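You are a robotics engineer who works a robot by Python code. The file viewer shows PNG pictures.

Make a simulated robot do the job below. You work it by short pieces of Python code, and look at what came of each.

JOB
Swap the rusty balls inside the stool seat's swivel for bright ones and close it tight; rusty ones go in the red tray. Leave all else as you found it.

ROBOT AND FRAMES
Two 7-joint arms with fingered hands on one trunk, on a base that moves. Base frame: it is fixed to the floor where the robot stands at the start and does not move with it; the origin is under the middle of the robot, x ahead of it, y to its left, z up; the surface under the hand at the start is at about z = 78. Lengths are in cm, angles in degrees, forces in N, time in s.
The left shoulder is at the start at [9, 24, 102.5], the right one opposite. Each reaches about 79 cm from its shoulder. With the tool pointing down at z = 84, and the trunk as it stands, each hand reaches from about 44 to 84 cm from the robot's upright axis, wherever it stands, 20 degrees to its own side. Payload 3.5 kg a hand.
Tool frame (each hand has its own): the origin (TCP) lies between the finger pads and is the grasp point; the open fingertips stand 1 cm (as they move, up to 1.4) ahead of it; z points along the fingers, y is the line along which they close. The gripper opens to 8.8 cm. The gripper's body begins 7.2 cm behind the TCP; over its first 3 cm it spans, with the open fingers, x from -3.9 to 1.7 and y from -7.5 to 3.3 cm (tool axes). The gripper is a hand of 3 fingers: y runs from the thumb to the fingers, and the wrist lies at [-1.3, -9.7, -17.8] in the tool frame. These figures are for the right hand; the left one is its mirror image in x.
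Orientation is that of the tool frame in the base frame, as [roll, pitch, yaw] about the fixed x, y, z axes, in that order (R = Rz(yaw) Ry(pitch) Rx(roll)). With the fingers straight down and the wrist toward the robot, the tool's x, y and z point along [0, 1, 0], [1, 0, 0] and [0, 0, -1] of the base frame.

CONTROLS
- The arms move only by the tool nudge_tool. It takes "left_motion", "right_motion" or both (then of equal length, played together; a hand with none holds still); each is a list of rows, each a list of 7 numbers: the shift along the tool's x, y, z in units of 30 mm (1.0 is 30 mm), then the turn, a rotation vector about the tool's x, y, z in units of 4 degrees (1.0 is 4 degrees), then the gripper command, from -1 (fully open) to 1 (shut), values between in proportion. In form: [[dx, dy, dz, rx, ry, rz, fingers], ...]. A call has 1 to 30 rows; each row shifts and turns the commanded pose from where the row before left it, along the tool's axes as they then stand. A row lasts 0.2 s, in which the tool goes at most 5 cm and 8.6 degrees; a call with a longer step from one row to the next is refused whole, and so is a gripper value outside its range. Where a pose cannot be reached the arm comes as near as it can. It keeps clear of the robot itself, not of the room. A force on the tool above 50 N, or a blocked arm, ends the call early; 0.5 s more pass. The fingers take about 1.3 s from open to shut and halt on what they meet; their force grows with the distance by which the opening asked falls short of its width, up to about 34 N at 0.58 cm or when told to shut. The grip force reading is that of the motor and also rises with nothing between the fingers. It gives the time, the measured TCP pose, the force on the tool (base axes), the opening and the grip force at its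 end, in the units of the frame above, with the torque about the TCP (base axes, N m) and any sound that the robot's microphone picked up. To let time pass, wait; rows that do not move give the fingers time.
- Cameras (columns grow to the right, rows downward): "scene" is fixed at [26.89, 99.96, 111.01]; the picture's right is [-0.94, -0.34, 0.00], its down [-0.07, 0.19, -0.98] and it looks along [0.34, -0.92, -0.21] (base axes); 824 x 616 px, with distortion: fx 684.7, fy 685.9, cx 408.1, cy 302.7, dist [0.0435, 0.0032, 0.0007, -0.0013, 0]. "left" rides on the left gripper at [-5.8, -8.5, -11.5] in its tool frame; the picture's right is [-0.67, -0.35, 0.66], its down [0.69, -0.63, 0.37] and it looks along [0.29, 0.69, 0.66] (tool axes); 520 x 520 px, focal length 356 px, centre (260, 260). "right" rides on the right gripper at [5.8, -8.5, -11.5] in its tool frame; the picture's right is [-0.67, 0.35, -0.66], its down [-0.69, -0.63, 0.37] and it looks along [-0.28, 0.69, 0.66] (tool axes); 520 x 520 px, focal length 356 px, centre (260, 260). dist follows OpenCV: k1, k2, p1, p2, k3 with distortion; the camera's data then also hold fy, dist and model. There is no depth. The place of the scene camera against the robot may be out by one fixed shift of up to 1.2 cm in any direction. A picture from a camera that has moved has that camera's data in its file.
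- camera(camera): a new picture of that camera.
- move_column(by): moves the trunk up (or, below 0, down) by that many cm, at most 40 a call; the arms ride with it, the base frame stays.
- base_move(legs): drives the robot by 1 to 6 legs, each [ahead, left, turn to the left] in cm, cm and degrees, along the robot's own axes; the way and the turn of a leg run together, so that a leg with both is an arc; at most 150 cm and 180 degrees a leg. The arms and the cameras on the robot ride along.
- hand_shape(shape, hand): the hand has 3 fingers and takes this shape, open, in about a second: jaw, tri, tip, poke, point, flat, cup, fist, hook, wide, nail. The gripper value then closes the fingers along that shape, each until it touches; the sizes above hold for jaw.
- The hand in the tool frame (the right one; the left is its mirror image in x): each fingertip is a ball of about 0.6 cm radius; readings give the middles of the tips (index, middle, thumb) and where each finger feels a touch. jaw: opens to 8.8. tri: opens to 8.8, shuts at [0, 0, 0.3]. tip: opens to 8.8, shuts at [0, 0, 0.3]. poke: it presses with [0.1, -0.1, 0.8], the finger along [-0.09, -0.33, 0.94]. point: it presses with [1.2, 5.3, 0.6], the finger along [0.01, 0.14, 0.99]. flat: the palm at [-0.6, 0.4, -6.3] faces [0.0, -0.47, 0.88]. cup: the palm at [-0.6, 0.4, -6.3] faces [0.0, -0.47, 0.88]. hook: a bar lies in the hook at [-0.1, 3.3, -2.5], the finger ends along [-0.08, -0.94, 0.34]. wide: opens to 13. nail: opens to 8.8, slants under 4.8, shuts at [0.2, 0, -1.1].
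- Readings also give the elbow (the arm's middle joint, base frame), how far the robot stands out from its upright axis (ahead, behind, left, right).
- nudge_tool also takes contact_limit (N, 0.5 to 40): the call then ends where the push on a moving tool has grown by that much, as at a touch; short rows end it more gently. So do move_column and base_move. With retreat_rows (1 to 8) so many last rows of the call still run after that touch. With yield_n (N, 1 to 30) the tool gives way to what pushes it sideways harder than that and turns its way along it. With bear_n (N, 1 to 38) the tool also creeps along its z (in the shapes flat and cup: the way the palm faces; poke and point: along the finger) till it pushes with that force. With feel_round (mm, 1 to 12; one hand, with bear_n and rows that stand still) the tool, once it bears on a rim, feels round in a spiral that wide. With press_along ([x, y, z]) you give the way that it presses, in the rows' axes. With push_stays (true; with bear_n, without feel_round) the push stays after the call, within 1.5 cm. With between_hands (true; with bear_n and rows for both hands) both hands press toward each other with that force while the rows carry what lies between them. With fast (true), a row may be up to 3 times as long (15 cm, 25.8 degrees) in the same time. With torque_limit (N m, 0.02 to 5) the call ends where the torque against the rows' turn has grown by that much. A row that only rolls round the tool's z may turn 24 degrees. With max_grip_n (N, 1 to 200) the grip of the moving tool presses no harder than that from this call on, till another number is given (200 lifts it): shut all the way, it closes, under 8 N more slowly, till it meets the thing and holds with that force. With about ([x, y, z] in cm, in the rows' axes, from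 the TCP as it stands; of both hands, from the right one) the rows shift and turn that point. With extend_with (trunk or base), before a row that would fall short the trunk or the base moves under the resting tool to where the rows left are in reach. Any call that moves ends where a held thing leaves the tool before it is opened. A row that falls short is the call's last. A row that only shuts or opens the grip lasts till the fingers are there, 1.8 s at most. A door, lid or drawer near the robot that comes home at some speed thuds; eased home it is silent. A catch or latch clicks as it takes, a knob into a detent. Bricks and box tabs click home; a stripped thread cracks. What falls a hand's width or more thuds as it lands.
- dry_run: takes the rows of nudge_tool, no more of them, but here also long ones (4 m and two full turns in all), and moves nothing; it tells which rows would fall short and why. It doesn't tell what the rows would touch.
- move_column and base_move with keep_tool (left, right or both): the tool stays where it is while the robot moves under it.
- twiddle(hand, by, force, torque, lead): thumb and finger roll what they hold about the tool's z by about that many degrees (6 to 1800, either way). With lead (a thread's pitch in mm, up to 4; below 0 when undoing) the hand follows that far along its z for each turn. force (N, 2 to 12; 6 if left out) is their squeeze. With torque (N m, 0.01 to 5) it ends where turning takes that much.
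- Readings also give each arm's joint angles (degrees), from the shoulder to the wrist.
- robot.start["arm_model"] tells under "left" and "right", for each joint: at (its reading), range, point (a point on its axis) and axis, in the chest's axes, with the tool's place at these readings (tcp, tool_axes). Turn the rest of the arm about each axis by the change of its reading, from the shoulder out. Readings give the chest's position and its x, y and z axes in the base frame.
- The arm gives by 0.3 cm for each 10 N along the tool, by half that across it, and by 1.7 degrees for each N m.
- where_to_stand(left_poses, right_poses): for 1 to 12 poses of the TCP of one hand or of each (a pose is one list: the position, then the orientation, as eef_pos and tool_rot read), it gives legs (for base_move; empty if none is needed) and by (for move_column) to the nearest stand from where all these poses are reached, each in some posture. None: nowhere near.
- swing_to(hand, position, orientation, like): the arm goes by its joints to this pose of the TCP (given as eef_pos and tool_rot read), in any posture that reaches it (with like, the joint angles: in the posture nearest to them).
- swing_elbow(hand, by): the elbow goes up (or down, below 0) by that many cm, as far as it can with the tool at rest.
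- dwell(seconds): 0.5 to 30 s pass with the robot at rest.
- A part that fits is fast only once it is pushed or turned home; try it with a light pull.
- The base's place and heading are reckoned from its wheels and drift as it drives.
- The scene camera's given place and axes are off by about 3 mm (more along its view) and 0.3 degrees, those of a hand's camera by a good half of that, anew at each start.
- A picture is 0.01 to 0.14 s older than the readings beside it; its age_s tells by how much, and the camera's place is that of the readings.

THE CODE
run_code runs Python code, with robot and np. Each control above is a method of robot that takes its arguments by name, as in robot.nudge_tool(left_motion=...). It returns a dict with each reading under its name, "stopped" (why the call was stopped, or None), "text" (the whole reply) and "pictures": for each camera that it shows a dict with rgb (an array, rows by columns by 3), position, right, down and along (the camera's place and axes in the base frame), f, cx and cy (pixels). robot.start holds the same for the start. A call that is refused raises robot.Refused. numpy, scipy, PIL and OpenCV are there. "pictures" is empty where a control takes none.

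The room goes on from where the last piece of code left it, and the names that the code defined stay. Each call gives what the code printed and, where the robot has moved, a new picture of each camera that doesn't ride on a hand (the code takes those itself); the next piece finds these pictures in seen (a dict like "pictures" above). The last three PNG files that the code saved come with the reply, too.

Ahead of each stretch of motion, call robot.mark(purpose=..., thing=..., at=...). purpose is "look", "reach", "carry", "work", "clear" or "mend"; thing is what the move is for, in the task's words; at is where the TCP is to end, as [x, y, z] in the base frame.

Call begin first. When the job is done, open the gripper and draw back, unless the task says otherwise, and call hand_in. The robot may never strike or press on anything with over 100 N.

Request:
begin()

```text
The code runs in /workdir/runs/start0.
time: 0.0
left_eef_pos: [38.88, 40.47, 99.74]
left_tool_rot: [-179.9, 0.1, 89.8]
left_wrist_force: [0.1, 0.3, 0.0]
left_ft_torque: [0.0, -0.01, -0.01]
left_finger_gap: 8.78
left_grasp_force: 0.0
left_shape: jaw
left_fingertips: [[-0.43, 4.88, 0.24], [0.87, 4.94, 0.29], [0.03, -4.96, 0.08]]
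left_joint angles: [-19.6, 85.4, 70.9, 128.8, 125.0, -104.6, 64.6]
left_elbow: [7.2, 54.15, 103.6]
right_eef_pos: [40.43, 0.3, 108.55]
right_tool_rot: [-179.9, 0.1, 90.0]
right_wrist_force: [-0.3, -0.2, 0.4]
right_ft_torque: [0.0, 0.0, -0.02]
right_finger_gap: 8.76
right_grasp_force: 0.1
right_shape: jaw
right_fingertips: [[0.41, 4.93, 0.18], [-0.94, 5.08, 0.37], [-0.02, -4.99, 0.12]]
right_joint angles: [146.1, 50.3, -75.1, 116.4, -119.2, 114.4, -119.4]
right_elbow: [32.59, -29.66, 125.44]
trunk travel left (down, up): [-12.0, 33.5]
robot x, y, heading: [-0.09, 0.15, 0.1]
stands out: [46.9, 23.9, 61.0, 35.1]
chest position: [6.1, 0.07, 103.17]
chest axes: [[0.956, -0.0004, -0.2933], [0.0, 1.0, -0.0015], [0.2933, 0.0014, 0.956]]
at 0 s; pictures: scene
```

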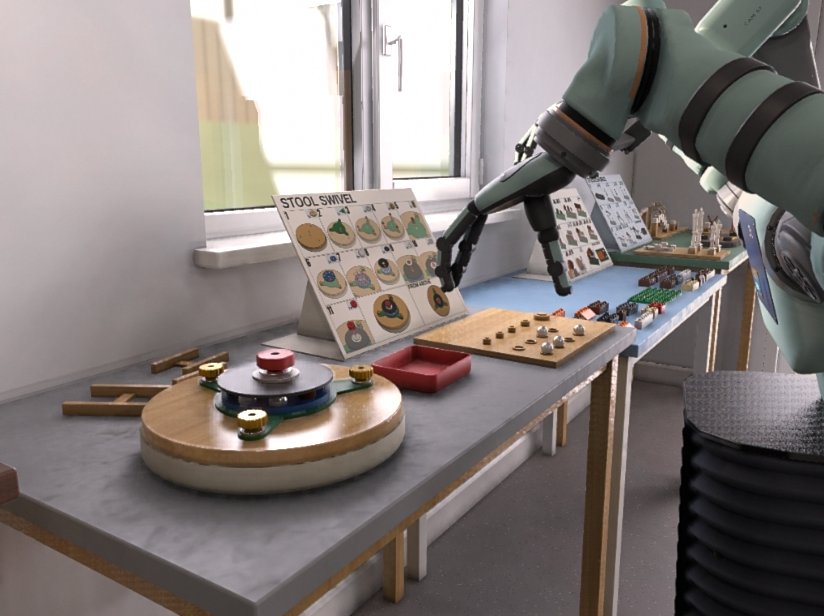

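```python
from PIL import Image
import json
print(robot.start.keys())
for k,v in robot.start.items():
    if k not in('pictures','text'): print(k,v)
P={}
for c in ['scene','left','right']:
    r=robot.camera(camera=c)
    p=r['pictures'][c]
    P[c]=p
    print(c,{k:v for k,v in p.items() if k!='rgb'})
    im=Image.fromarray(p['rgb']); 
    if c!='scene': im=im.resize((1040,1040),Image.LANCZOS)
    else: im=im.crop((40,160,660,520)).resize((1860,1080),Image.LANCZOS)
    im.save(c+'0.png')
```

```text
dict_keys(['stopped', 'text', 'time', 'left_eef_pos', 'left_tool_rot', 'left_wrist_force', 'left_ft_torque', 'left_finger_gap', 'left_grasp_force', 'left_shape', 'left_fingertips', 'left_joint angles', 'left_elbow', 'right_eef_pos', 'right_tool_rot', 'right_wrist_force', 'right_ft_torque', 'right_finger_gap', 'right_grasp_force', 'right_shape', 'right_fingertips', 'right_joint angles', 'right_elbow', 'trunk travel left (down, up)', 'robot x, y, heading', 'stands out', 'chest position', 'chest axes', 'pictures', 'arm_model'])
stopped None
time 0.0
left_eef_pos [38.88, 40.47, 99.74]
left_tool_rot [-179.9, 0.1, 89.8]
left_wrist_force [0.1, 0.3, 0.0]
left_ft_torque [0.0, -0.01, -0.01]
left_finger_gap 8.78
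left_grasp_force 0.0
left_shape jaw
left_fingertips [[-0.43, 4.88, 0.24], [0.87, 4.94, 0.29], [0.03, -4.96, 0.08]]
left_joint angles [-19.6, 85.4, 70.9, 128.8, 125.0, -104.6, 64.6]
left_elbow [7.2, 54.15, 103.6]
right_eef_pos [40.43, 0.3, 108.55]
right_tool_rot [-179.9, 0.1, 90.0]
right_wrist_force [-0.3, -0.2, 0.4]
right_ft_torque [0.0, 0.0, -0.02]
right_finger_gap 8.76
right_grasp_force 0.1
right_shape jaw
right_fingertips [[0.41, 4.93, 0.18], [-0.94, 5.08, 0.37], [-0.02, -4.99, 0.12]]
right_joint angles [146.1, 50.3, -75.1, 116.4, -119.2, 114.4, -119.4]
right_elbow [32.59, -29.66, 125.44]
trunk travel left (down, up) [-12.0, 33.5]
robot x, y, heading [-0.09, 0.15, 0.1]
stands out [46.9, 23.9, 61.0, 35.1]
chest position [6.1, 0.07, 103.17]
chest axes [[0.956, -0.0004, -0.2933], [0.0, 1.0, -0.0015], [0.2933, 0.0014, 0.956]]
arm_model {'left': {'at': [-19.63, 85.43, 70.86, 128.82, 124.98, -104.6, 64.58], 'range': [[-66.0, 170.0], [-23.0, 147.0], [-147.0, 147.0], [2.0, 144.0], [-164.0, 164.0], [-164.0, 164.0], [-172.0, 172.0]], 'point': [[3.64, 17.15, 0.07], [2.97, 23.86, 0.19], [1.84, 32.8, -0.33], [0.95, 54.03, 0.72], [6.76, 51.67, 7.98], [17.38, 41.45, 20.65], [21.84, 41.46, 17.43]], 'axis': [[0.0013, -0.9549, -0.2969], [0.9428, 0.1001, -0.3179], [0.1248, -0.9905, 0.058], [0.7894, 0.0637, -0.6106], [-0.5465, 0.5259, -0.6517], [-0.8636, -0.3704, -0.3421], [-0.8107, -0.0008, 0.5855]], 'slides': [False, False, False, False, False, False, False], 'tcp': [31.88, 40.21, 6.52], 'tool_axes': [[0.0006, 1.0, 0.0022], [0.9555, -0.0012, 0.2951], [0.2951, 0.0019, -0.9555]]}, 'right': {'at': [146.06, 50.33, -75.05, 116.42, -119.18, 114.43, -119.38], 'range': [[-66.0, 170.0], [-23.0, 147.0], [-147.0, 147.0], [2.0, 144.0], [-164.0, 164.0], [-164.0, 164.0], [-172.0, 172.0]], 'point': [[3.66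, -17.45, 0.02], [4.76, -23.12, 3.5], [8.96, -25.99, 10.96], [18.99, -29.97, 29.3], [19.06, -20.54, 31.1], [16.42, -1.35, 29.5], [20.88, -1.34, 26.28]], 'axis': [[-0.0005, -0.9558, 0.2942], [0.8314, -0.1639, -0.531], [0.465, -0.318, 0.8262], [-0.8817, -0.0825, 0.4645], [-0.1357, 0.9874, -0.0821], [-0.0372, 0.4263, -0.9038], [0.8104, 0.0019, -0.5858]], 'slides': [False, False, False, False, False, False, False], 'tcp': [30.92, -0.04, 15.37], 'tool_axes': [[-0.0011, 1.0, 0.0017], [0.9556, 0.0006, 0.2947], [0.2947, 0.002, -0.9556]]}}
scene {'position': array([ 26.89,  99.96, 111.01]), 'right': array([-0.939 , -0.3441,  0.    ]), 'down': array([-0.071 ,  0.1938, -0.9785]), 'along': array([ 0.3366, -0.9187, -0.2064]), 'f': 684.7, 'cx': 408.1, 'cy': 302.7, 'fy': 685.9, 'dist': array([ 0.0435,  0.0032,  0.0007, -0.0013,  0.    ]), 'model': 'radial', 'age_s': 0.073}
left {'position': array([ 30.4 ,  34.82, 111.4 ]), 'right': array([-0.3506, -0.6705, -0.6539]), 'down': array([-0.629 ,  0.6858, -0.3662]), 'along': array([ 0.6939,  0.2828, -0.6622]), 'f': 355.5, 'cx': 260.0, 'cy': 260.0, 'age_s': 0.035}
right {'position': array([ 32.07,   6.15, 120.2 ]), 'right': array([ 0.3485, -0.6693,  0.6562]), 'down': array([-0.6298, -0.6858, -0.3648]), 'along': array([ 0.6942, -0.2861, -0.6606]), 'f': 355.5, 'cx': 260.0, 'cy': 260.0, 'age_s': 0.045}
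at 0 s; pictures: scene0.png, left0.png, right0.png
```

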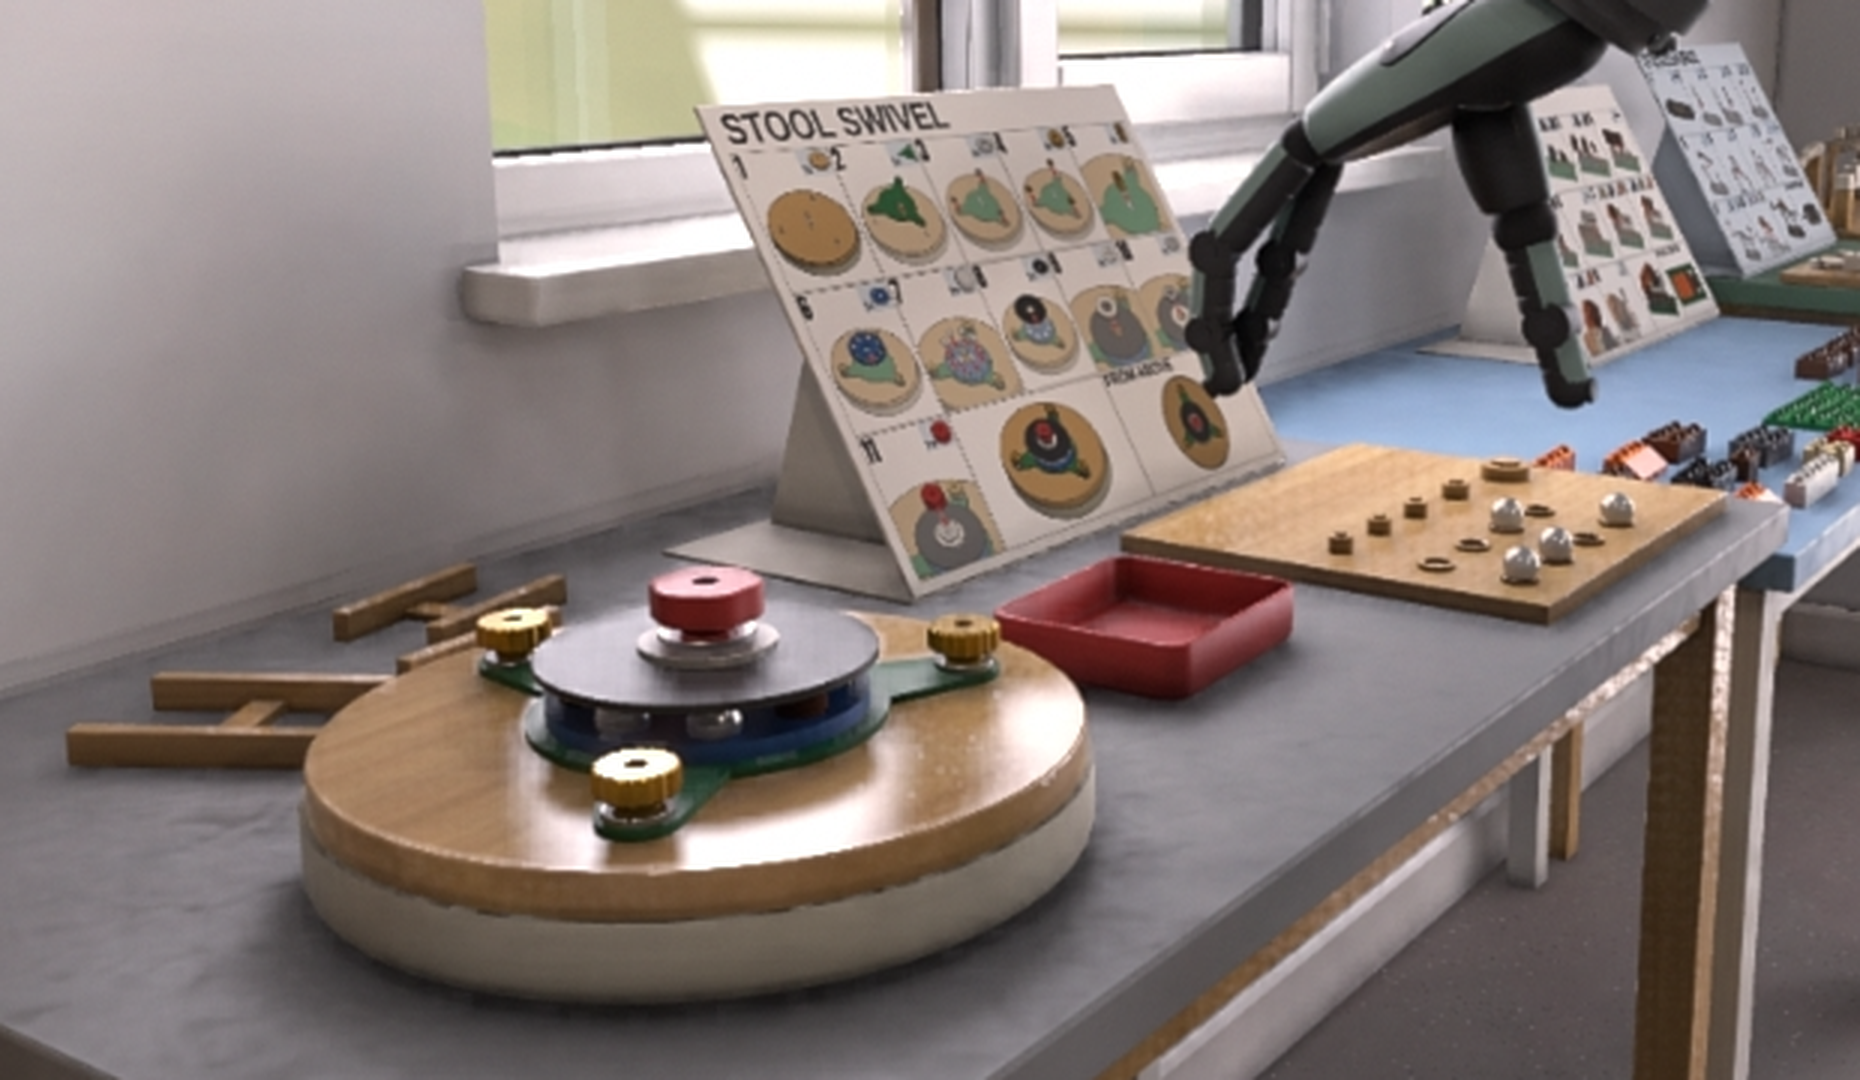

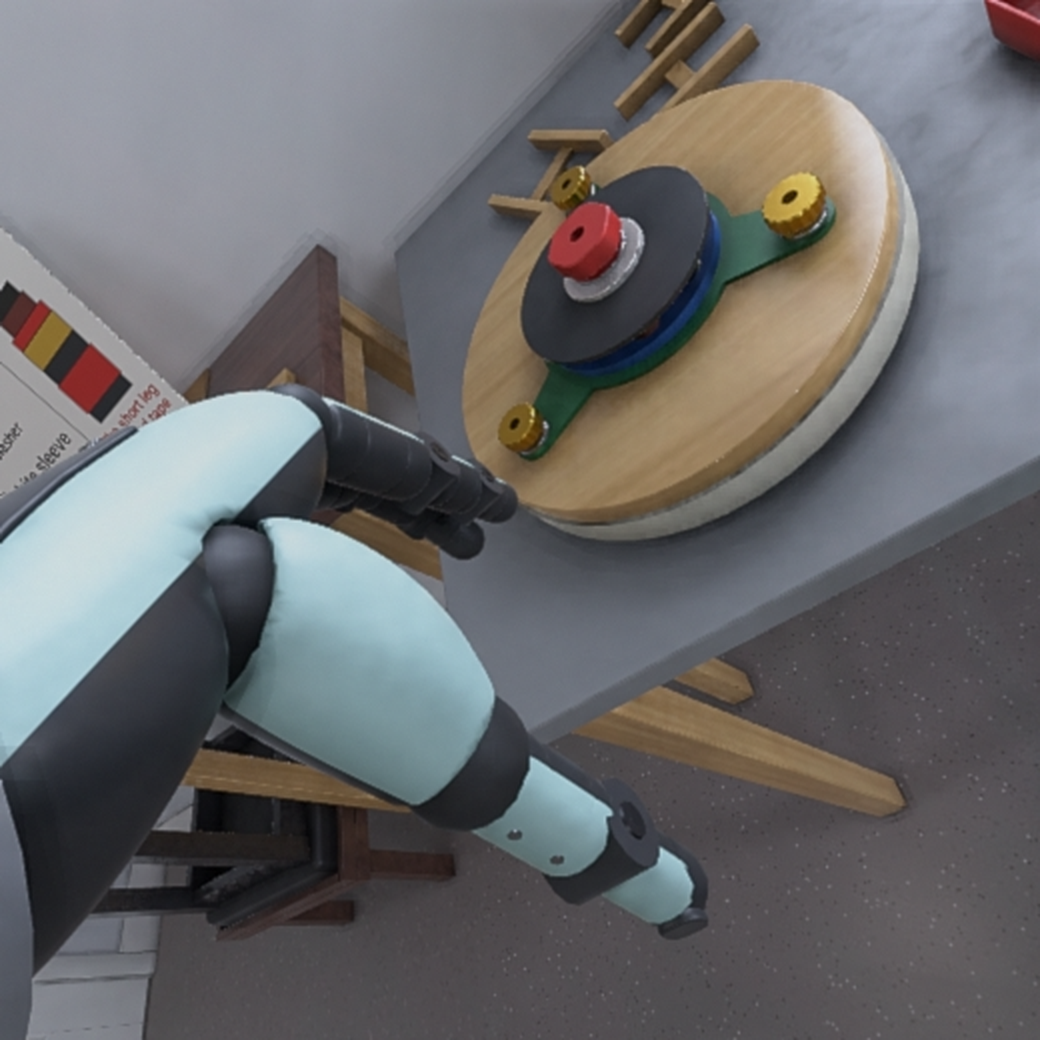

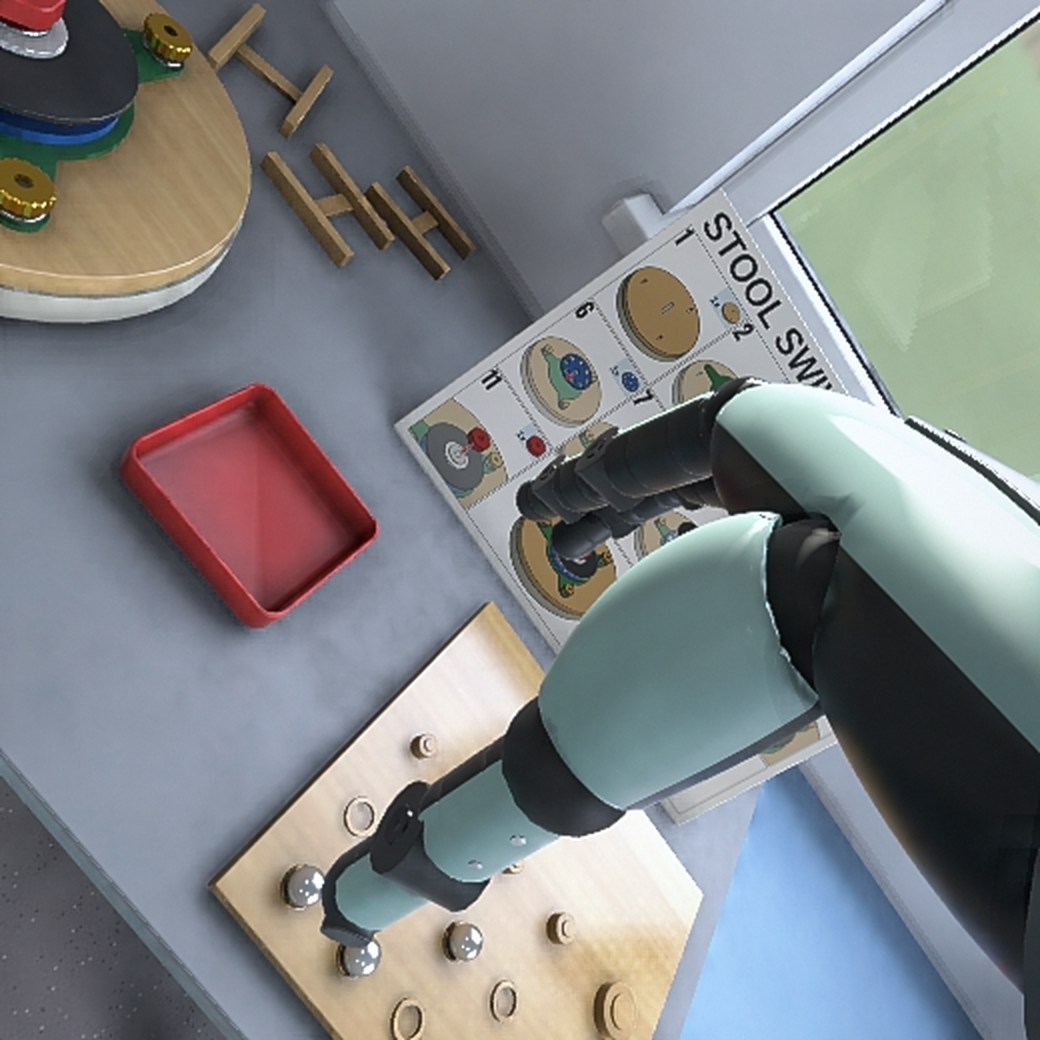

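```python
import cv2
from scipy.spatial.transform import Rotation as Rot
from scipy.optimize import least_squares
np.set_printoptions(precision=2,suppress=True)
def ray(p,u,v):
    if 'dist' in p and p.get('dist') is not None:
        K=np.array([[p['f'],0,p['cx']],[0,p['fy'],p['cy']],[0,0,1]])
        x,y=cv2.undistortPoints(np.array([[[u,v]]],float),K,np.array(p['dist'],float))[0,0]
    else:
        x,y=(u-p['cx'])/p['f'],(v-p['cy'])/p['f']
    d=np.array(p['along'])+x*np.array(p['right'])+y*np.array(p['down'])
    return np.array(p['position'],float),d/np.linalg.norm(d)
def proj(p,X):
    X=np.atleast_2d(np.array(X,float))-p['position']
    c=np.stack([X@p['right'],X@p['down'],X@p['along']],1)
    if 'dist' in p and p.get('dist') is not None:
        K=np.array([[p['f'],0,p['cx']],[0,p['fy'],p['cy']],[0,0,1]])
        return cv2.projectPoints(c,np.zeros(3),np.zeros(3),K,np.array(p['dist'],float))[0][:,0]
    return np.stack([p['cx']+p['f']*c[:,0]/c[:,2],p['cy']+p['f']*c[:,1]/c[:,2]],1)
def onz(p,u,v,z):
    o,d=ray(p,u,v); return o+d*(z-o[2])/d[2]
def tri(obs):
    A=np.zeros((3,3));b=np.zeros(3);rs=[]
    for p,u,v in obs:
        o,d=ray(p,u,v);M=np.eye(3)-np.outer(d,d);A+=M;b+=M@o;rs.append((o,M))
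    X=np.linalg.solve(A,b)
    return X,[round(float(np.linalg.norm(M@(X-o))),2) for o,M in rs]
def crop(p,box,s,name,grid=0):
    im=Image.fromarray(p['rgb'] if isinstance(p,dict) else p).crop(box)
    im=im.resize((int(im.width*s),int(im.height*s)),Image.BICUBIC)
    a=np.array(im)
    if grid:
        for x in range((box[0]//grid+1)*grid,box[2],grid):
            X=int((x-box[0]+.5)*s); cv2.line(a,(X,0),(X,12),(255,255,0),1); cv2.putText(a,str(x),(X-12,24),0,.4,(255,255,0),1)
        for y in range((box[1]//grid+1)*grid,box[3],grid):
            Y=int((y-box[1]+.5)*s); cv2.line(a,(0,Y),(12,Y),(255,255,0),1); cv2.putText(a,str(y),(14,Y+4),0,.4,(255,255,0),1)
    if name: Image.fromarray(a).save(name)
    return a
# average several scene pictures
S=np.mean([robot.camera(camera='scene')['pictures']['scene']['rgb'].astype(float) for i in range(6)],0).astype(np.uint8)
src=np.float32([[272,195],[411,188],[468,313],[345,359]])
dst=np.float32([[0,0],[1500,0],[1500,1100],[0,1100]])
H=cv2.getPerspectiveTransform(src,dst)
Image.fromarray(cv2.warpPerspective(S,H,(1500,1100),flags=cv2.INTER_CUBIC)).save('card.png')
crop(S,(185,335,385,455),8,'sw.png',10)
L=np.mean([robot.camera(camera='left')['pictures']['left']['rgb'].astype(float) for i in range(4)],0).astype(np.uint8)
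crop(L,(235,60,425,240),7,'swl.png',10)
```

```text
at 0 s; pictures: card.png, sw.png, swl.png
```

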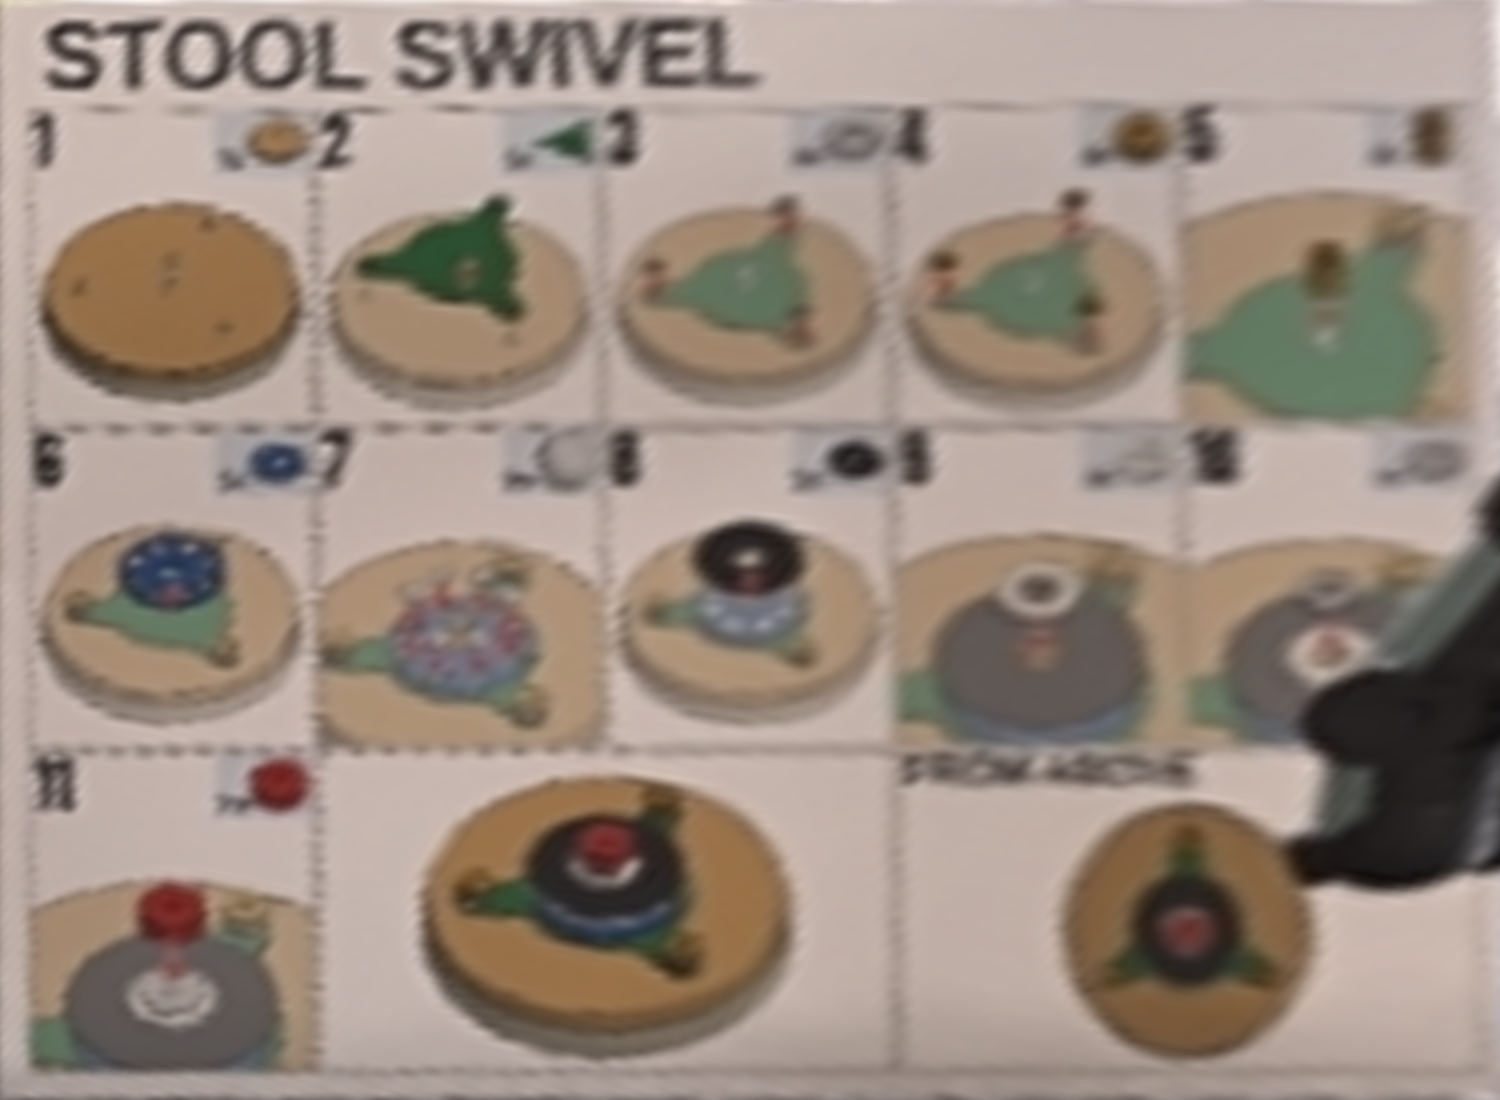

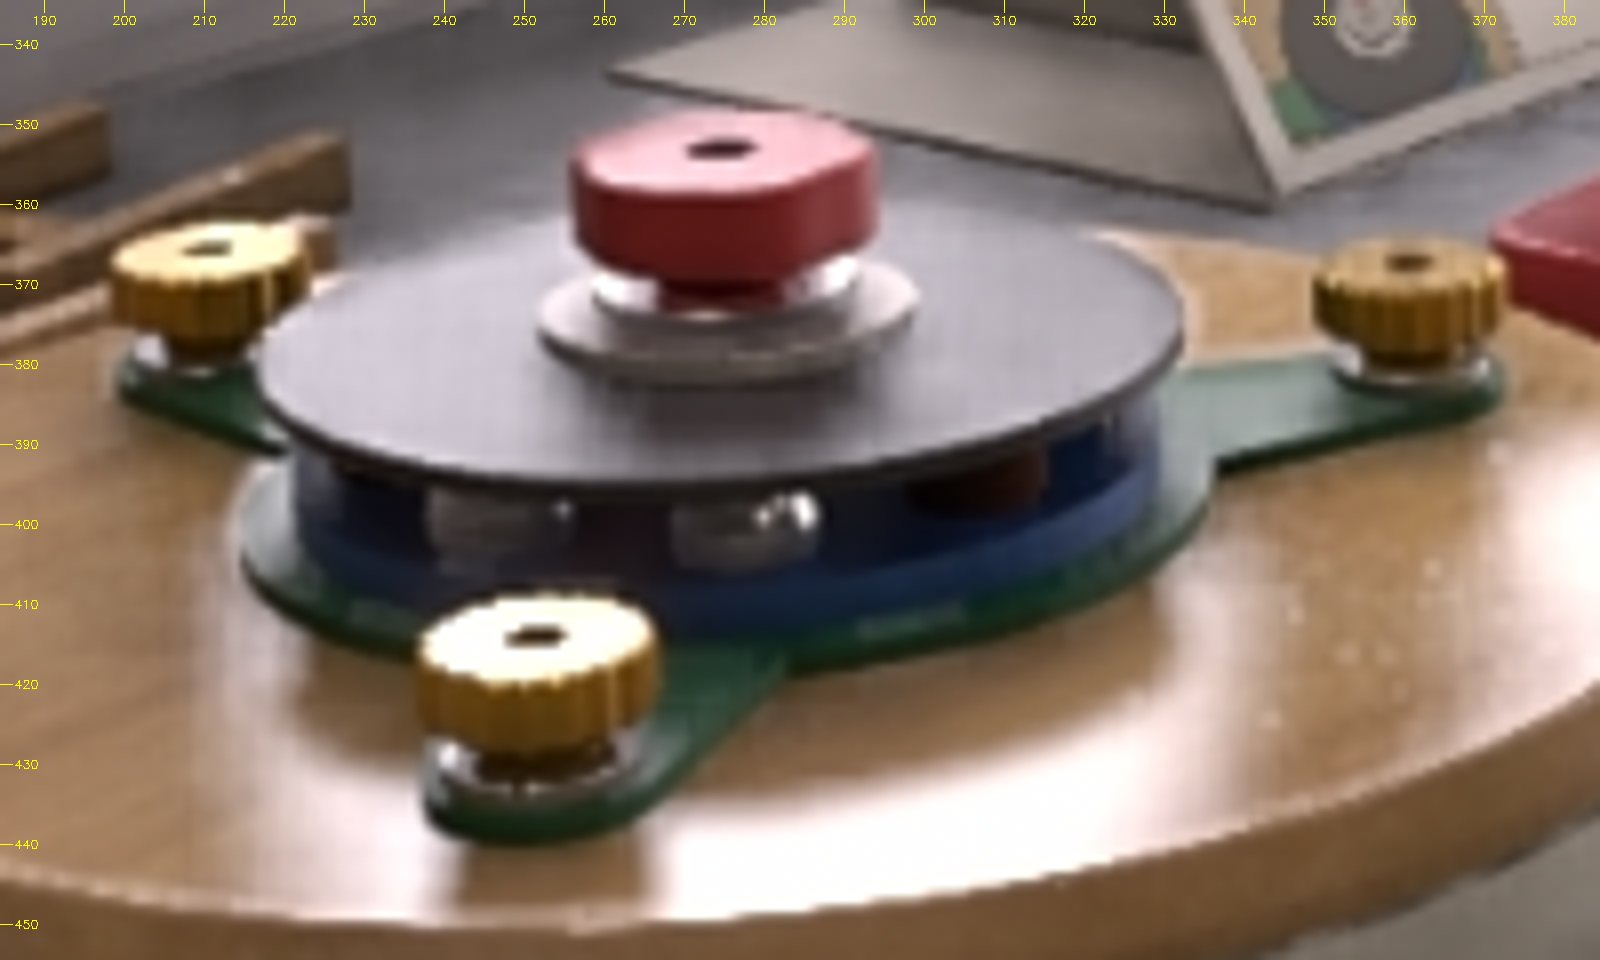

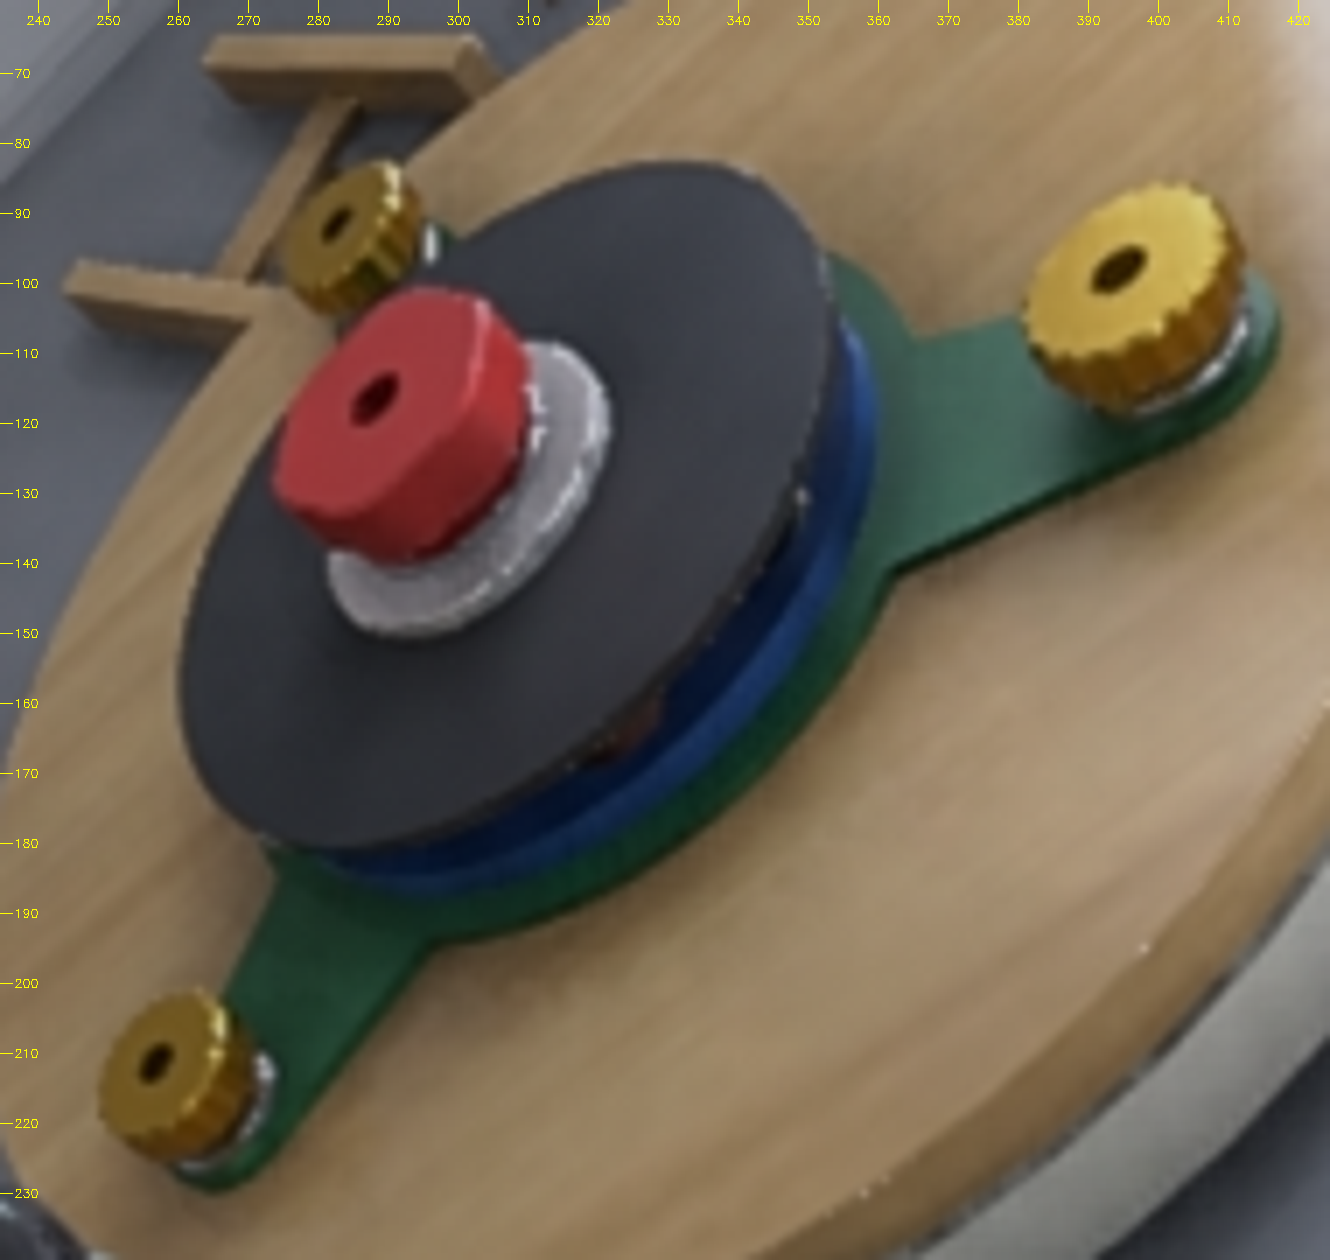

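```python
R_=np.mean([robot.camera(camera='right')['pictures']['right']['rgb'].astype(float) for i in range(4)],0).astype(np.uint8)
ps,pl,pr=P['scene'],P['left'],P['right']
def sc(x,y): return (185+x/8-.5,335+y/8-.5)
def lf(x,y): return (235+x/7-.5,60+y/7-.5)
print('red',tri([(ps,*sc(720,149)),(pl,*lf(375,397))]))
print('n1 near',tri([(ps,*sc(537,635)),(pl,*lf(157,1062))]))
print('n2',tri([(ps,*sc(1410,262)),(pl,*lf(1119,269))]),tri([(ps,*sc(1410,262)),(pl,*lf(1119,269)),(pr,11,90)]))
print('n3',tri([(ps,*sc(208,249)),(pl,*lf(337,225))]),tri([(ps,*sc(208,249)),(pl,*lf(337,225)),(pr,83,15.5)]))
crop(R_,(0,0,130,170),7,'r1.png',10)
crop(R_,(90,290,360,520),5,'r2.png',10)
crop(S,(365,295,645,400),6,'s2.png',10)
```

```text
red (array([67.94, 32.9 , 88.57]), [0.2, 0.2])
n1 near (array([64.49, 43.26, 85.3 ]), [0.23, 0.23])
n2 (array([60.59, 24.8 , 85.27]), [0.22, 0.22]) (array([60.24, 25.03, 85.33]), [0.42, 0.16, 0.37])
n3 (array([78.61, 30.63, 85.27]), [0.22, 0.22]) (array([78.09, 30.89, 85.28]), [0.48, 0.24, 0.5])
at 0 s; pictures: r1.png, r2.png, s2.png
```

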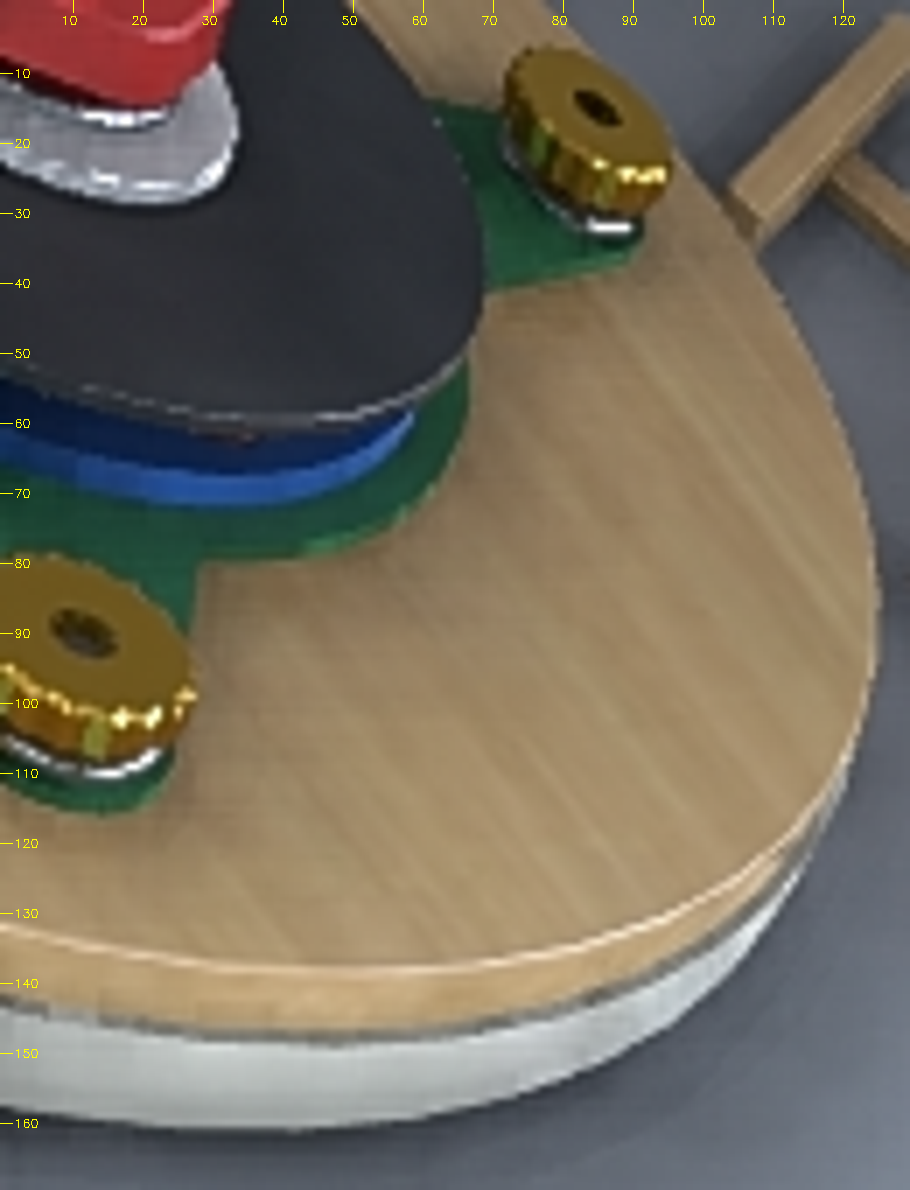

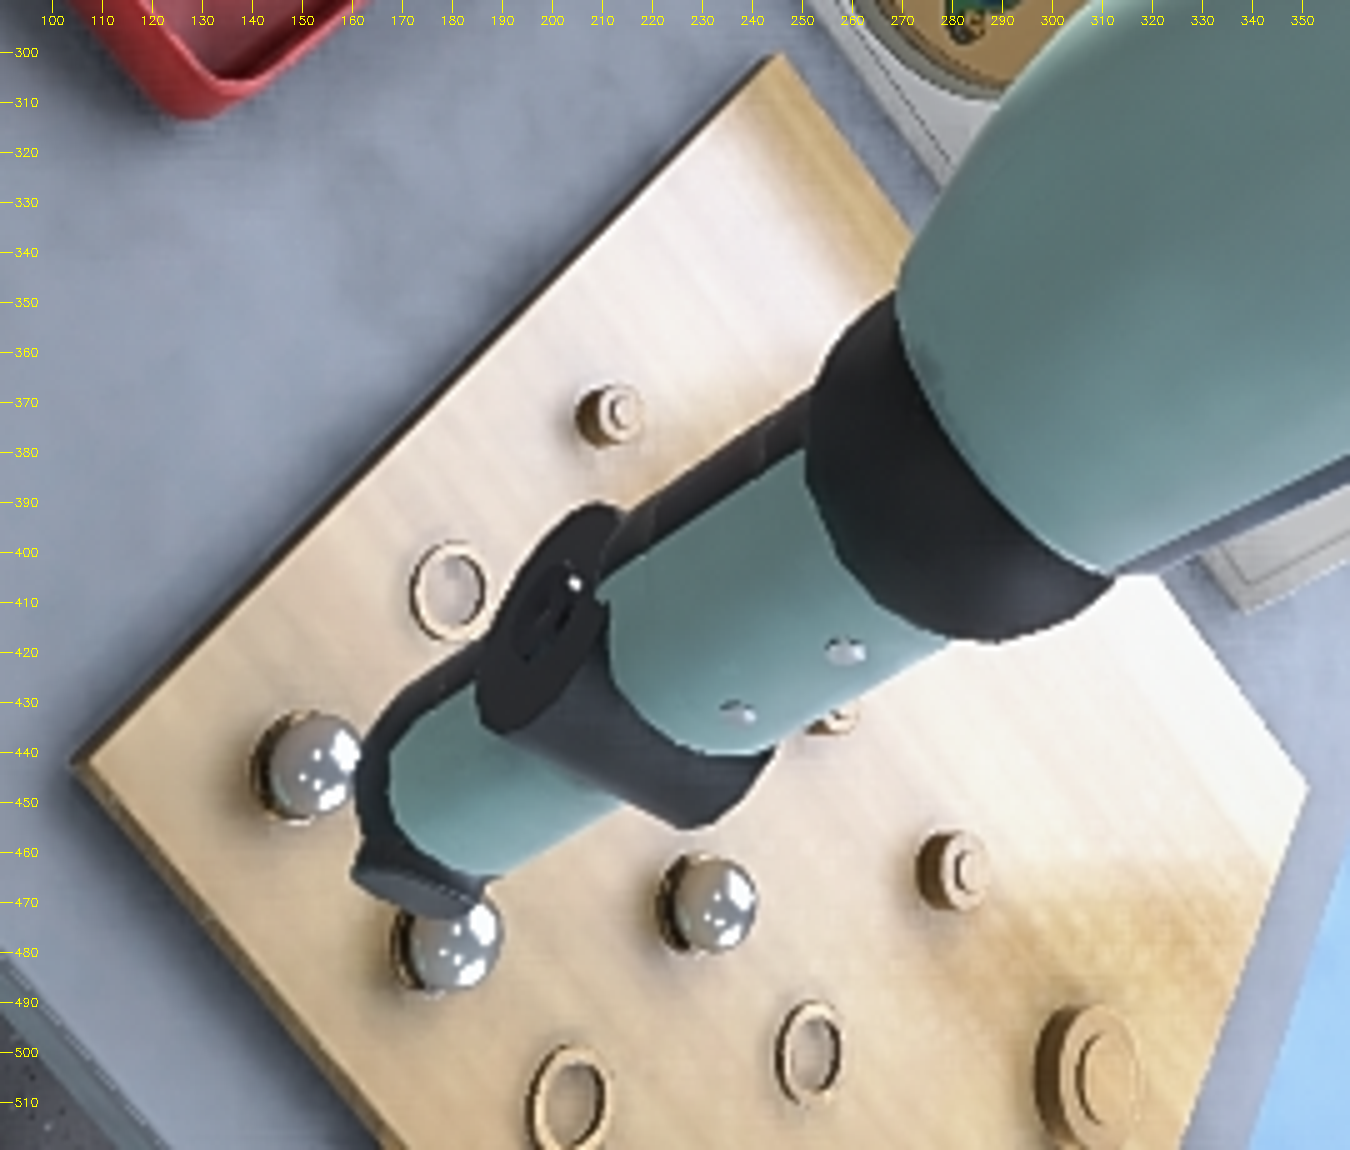

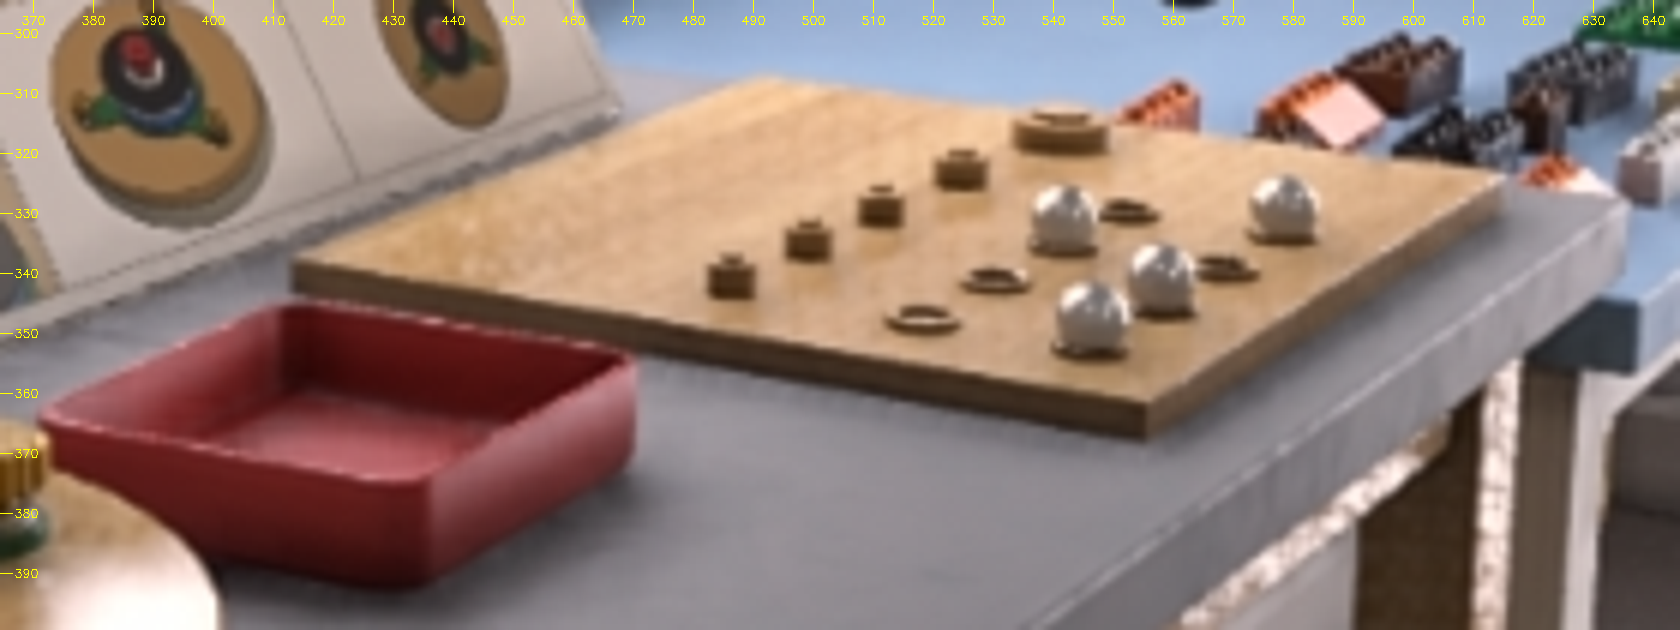

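```python
def r1(x,y): return (x/7-.5,y/7-.5)
def r2(x,y): return (90+x/5-.5,290+y/5-.5)
def s2(x,y): return (365+x/6-.5,295+y/6-.5)
n2=tri([(pl,*lf(1119,269)),(pr,*r1(83,633))]);n3=tri([(pl,*lf(337,225)),(pr,*r1(597,107))])
print(n2,n3)
print('scene-LR n2',proj(ps,n2[0]),sc(1410,262),'n3',proj(ps,n3[0]),sc(208,249))
for nm,a,b in [('b1',(1093,317),(314,765)),('b2',(1162,277),(453,941)),('b3',(1064,218),(712,903)),('post1',(731,258),(621,411)),('post4',(961,152),(967,870)),('post5',(1061,116),(1110,1076)),('corner',(1148,403),(88,763)),('corner2',(292,262),(779,54))]:
    print(nm,tri([(ps,*s2(*a)),(pr,*r2(*b))]))
def top(p,z,x0,x1,y0,y1,s=10,img=None):
    xs=np.arange(x1,x0,-1/s);ys=np.arange(y1,y0,-1/s)
    X,Y=np.meshgrid(xs,ys,indexing='ij')
    pts=np.stack([X.ravel(),Y.ravel(),np.full(X.size,z)],1)
    D=pts-p['position'];c=np.stack([D@p['right'],D@p['down'],D@p['along']],1)
    x=c[:,0]/c[:,2];y=c[:,1]/c[:,2]
    if p.get('dist') is not None:
        k1,k2,p1,p2,k3=p['dist'];r2_=x*x+y*y;k=1+k1*r2_+k2*r2_**2
        x,y=x*k+2*p1*x*y+p2*(r2_+2*x*x),y*k+p1*(r2_+2*y*y)+2*p2*x*y
    u=p['cx']+p['f']*x;v=p['cy']+p.get('fy',p['f'])*y
    u[c[:,2]<=0]=-10
    a=cv2.remap(p['rgb'] if img is None else img,u.reshape(X.shape).astype(np.float32),v.reshape(X.shape).astype(np.float32),cv2.INTER_CUBIC)
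    st=10 if s<15 else (5 if s<30 else 1)
    for x in range(int(np.ceil(x0/st)*st),int(x1)+1,st):
        r=int((x1-x)*s);cv2.line(a,(0,r),(10,r),(255,255,0),1);cv2.putText(a,str(x),(12,r+4),0,.4,(255,255,0),1)
    for y in range(int(np.ceil(y0/st)*st),int(y1)+1,st):
        c=int((y1-y)*s);cv2.line(a,(c,0),(c,10),(255,255,0),1);cv2.putText(a,str(y),(c-8,22),0,.4,(255,255,0),1)
    return a
Image.fromarray(top(ps,78,30,110,-60,70,12,S)).save('t1.png')
Image.fromarray(top(pl,78,30,110,-60,70,12,L)).save('t2.png')
Image.fromarray(top(pr,78,30,110,-60,70,12,R_)).save('t3.png')
```

```text
(array([59.8 , 24.94, 85.52]), [0.12, 0.12]) (array([77.48, 30.68, 85.55]), [0.09, 0.09])
scene-LR n2 [[367.16 367.69]] (360.75, 367.25) n3 [[218.63 366.06]] (210.5, 365.625)
b1 (array([ 42.58, -10.41,  80.4 ]), [0.41, 0.41])
b2 (array([ 41.38, -15.28,  80.42]), [0.42, 0.42])
b3 (array([ 45.14, -21.3 ,  80.36]), [0.41, 0.41])
post1 (array([ 53.43, -13.09,  80.32]), [0.41, 0.41])
post4 (array([ 49.67, -28.7 ,  80.35]), [0.41, 0.41])
post5 (array([ 47.68, -35.79,  80.21]), [0.35, 0.35])
corner (array([40.49, -6.5 , 79.29]), [0.39, 0.39])
corner2 (array([ 66.97, -12.93,  78.96]), [0.37, 0.37])
at 0 s; pictures: t1.png, t2.png, t3.png
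```

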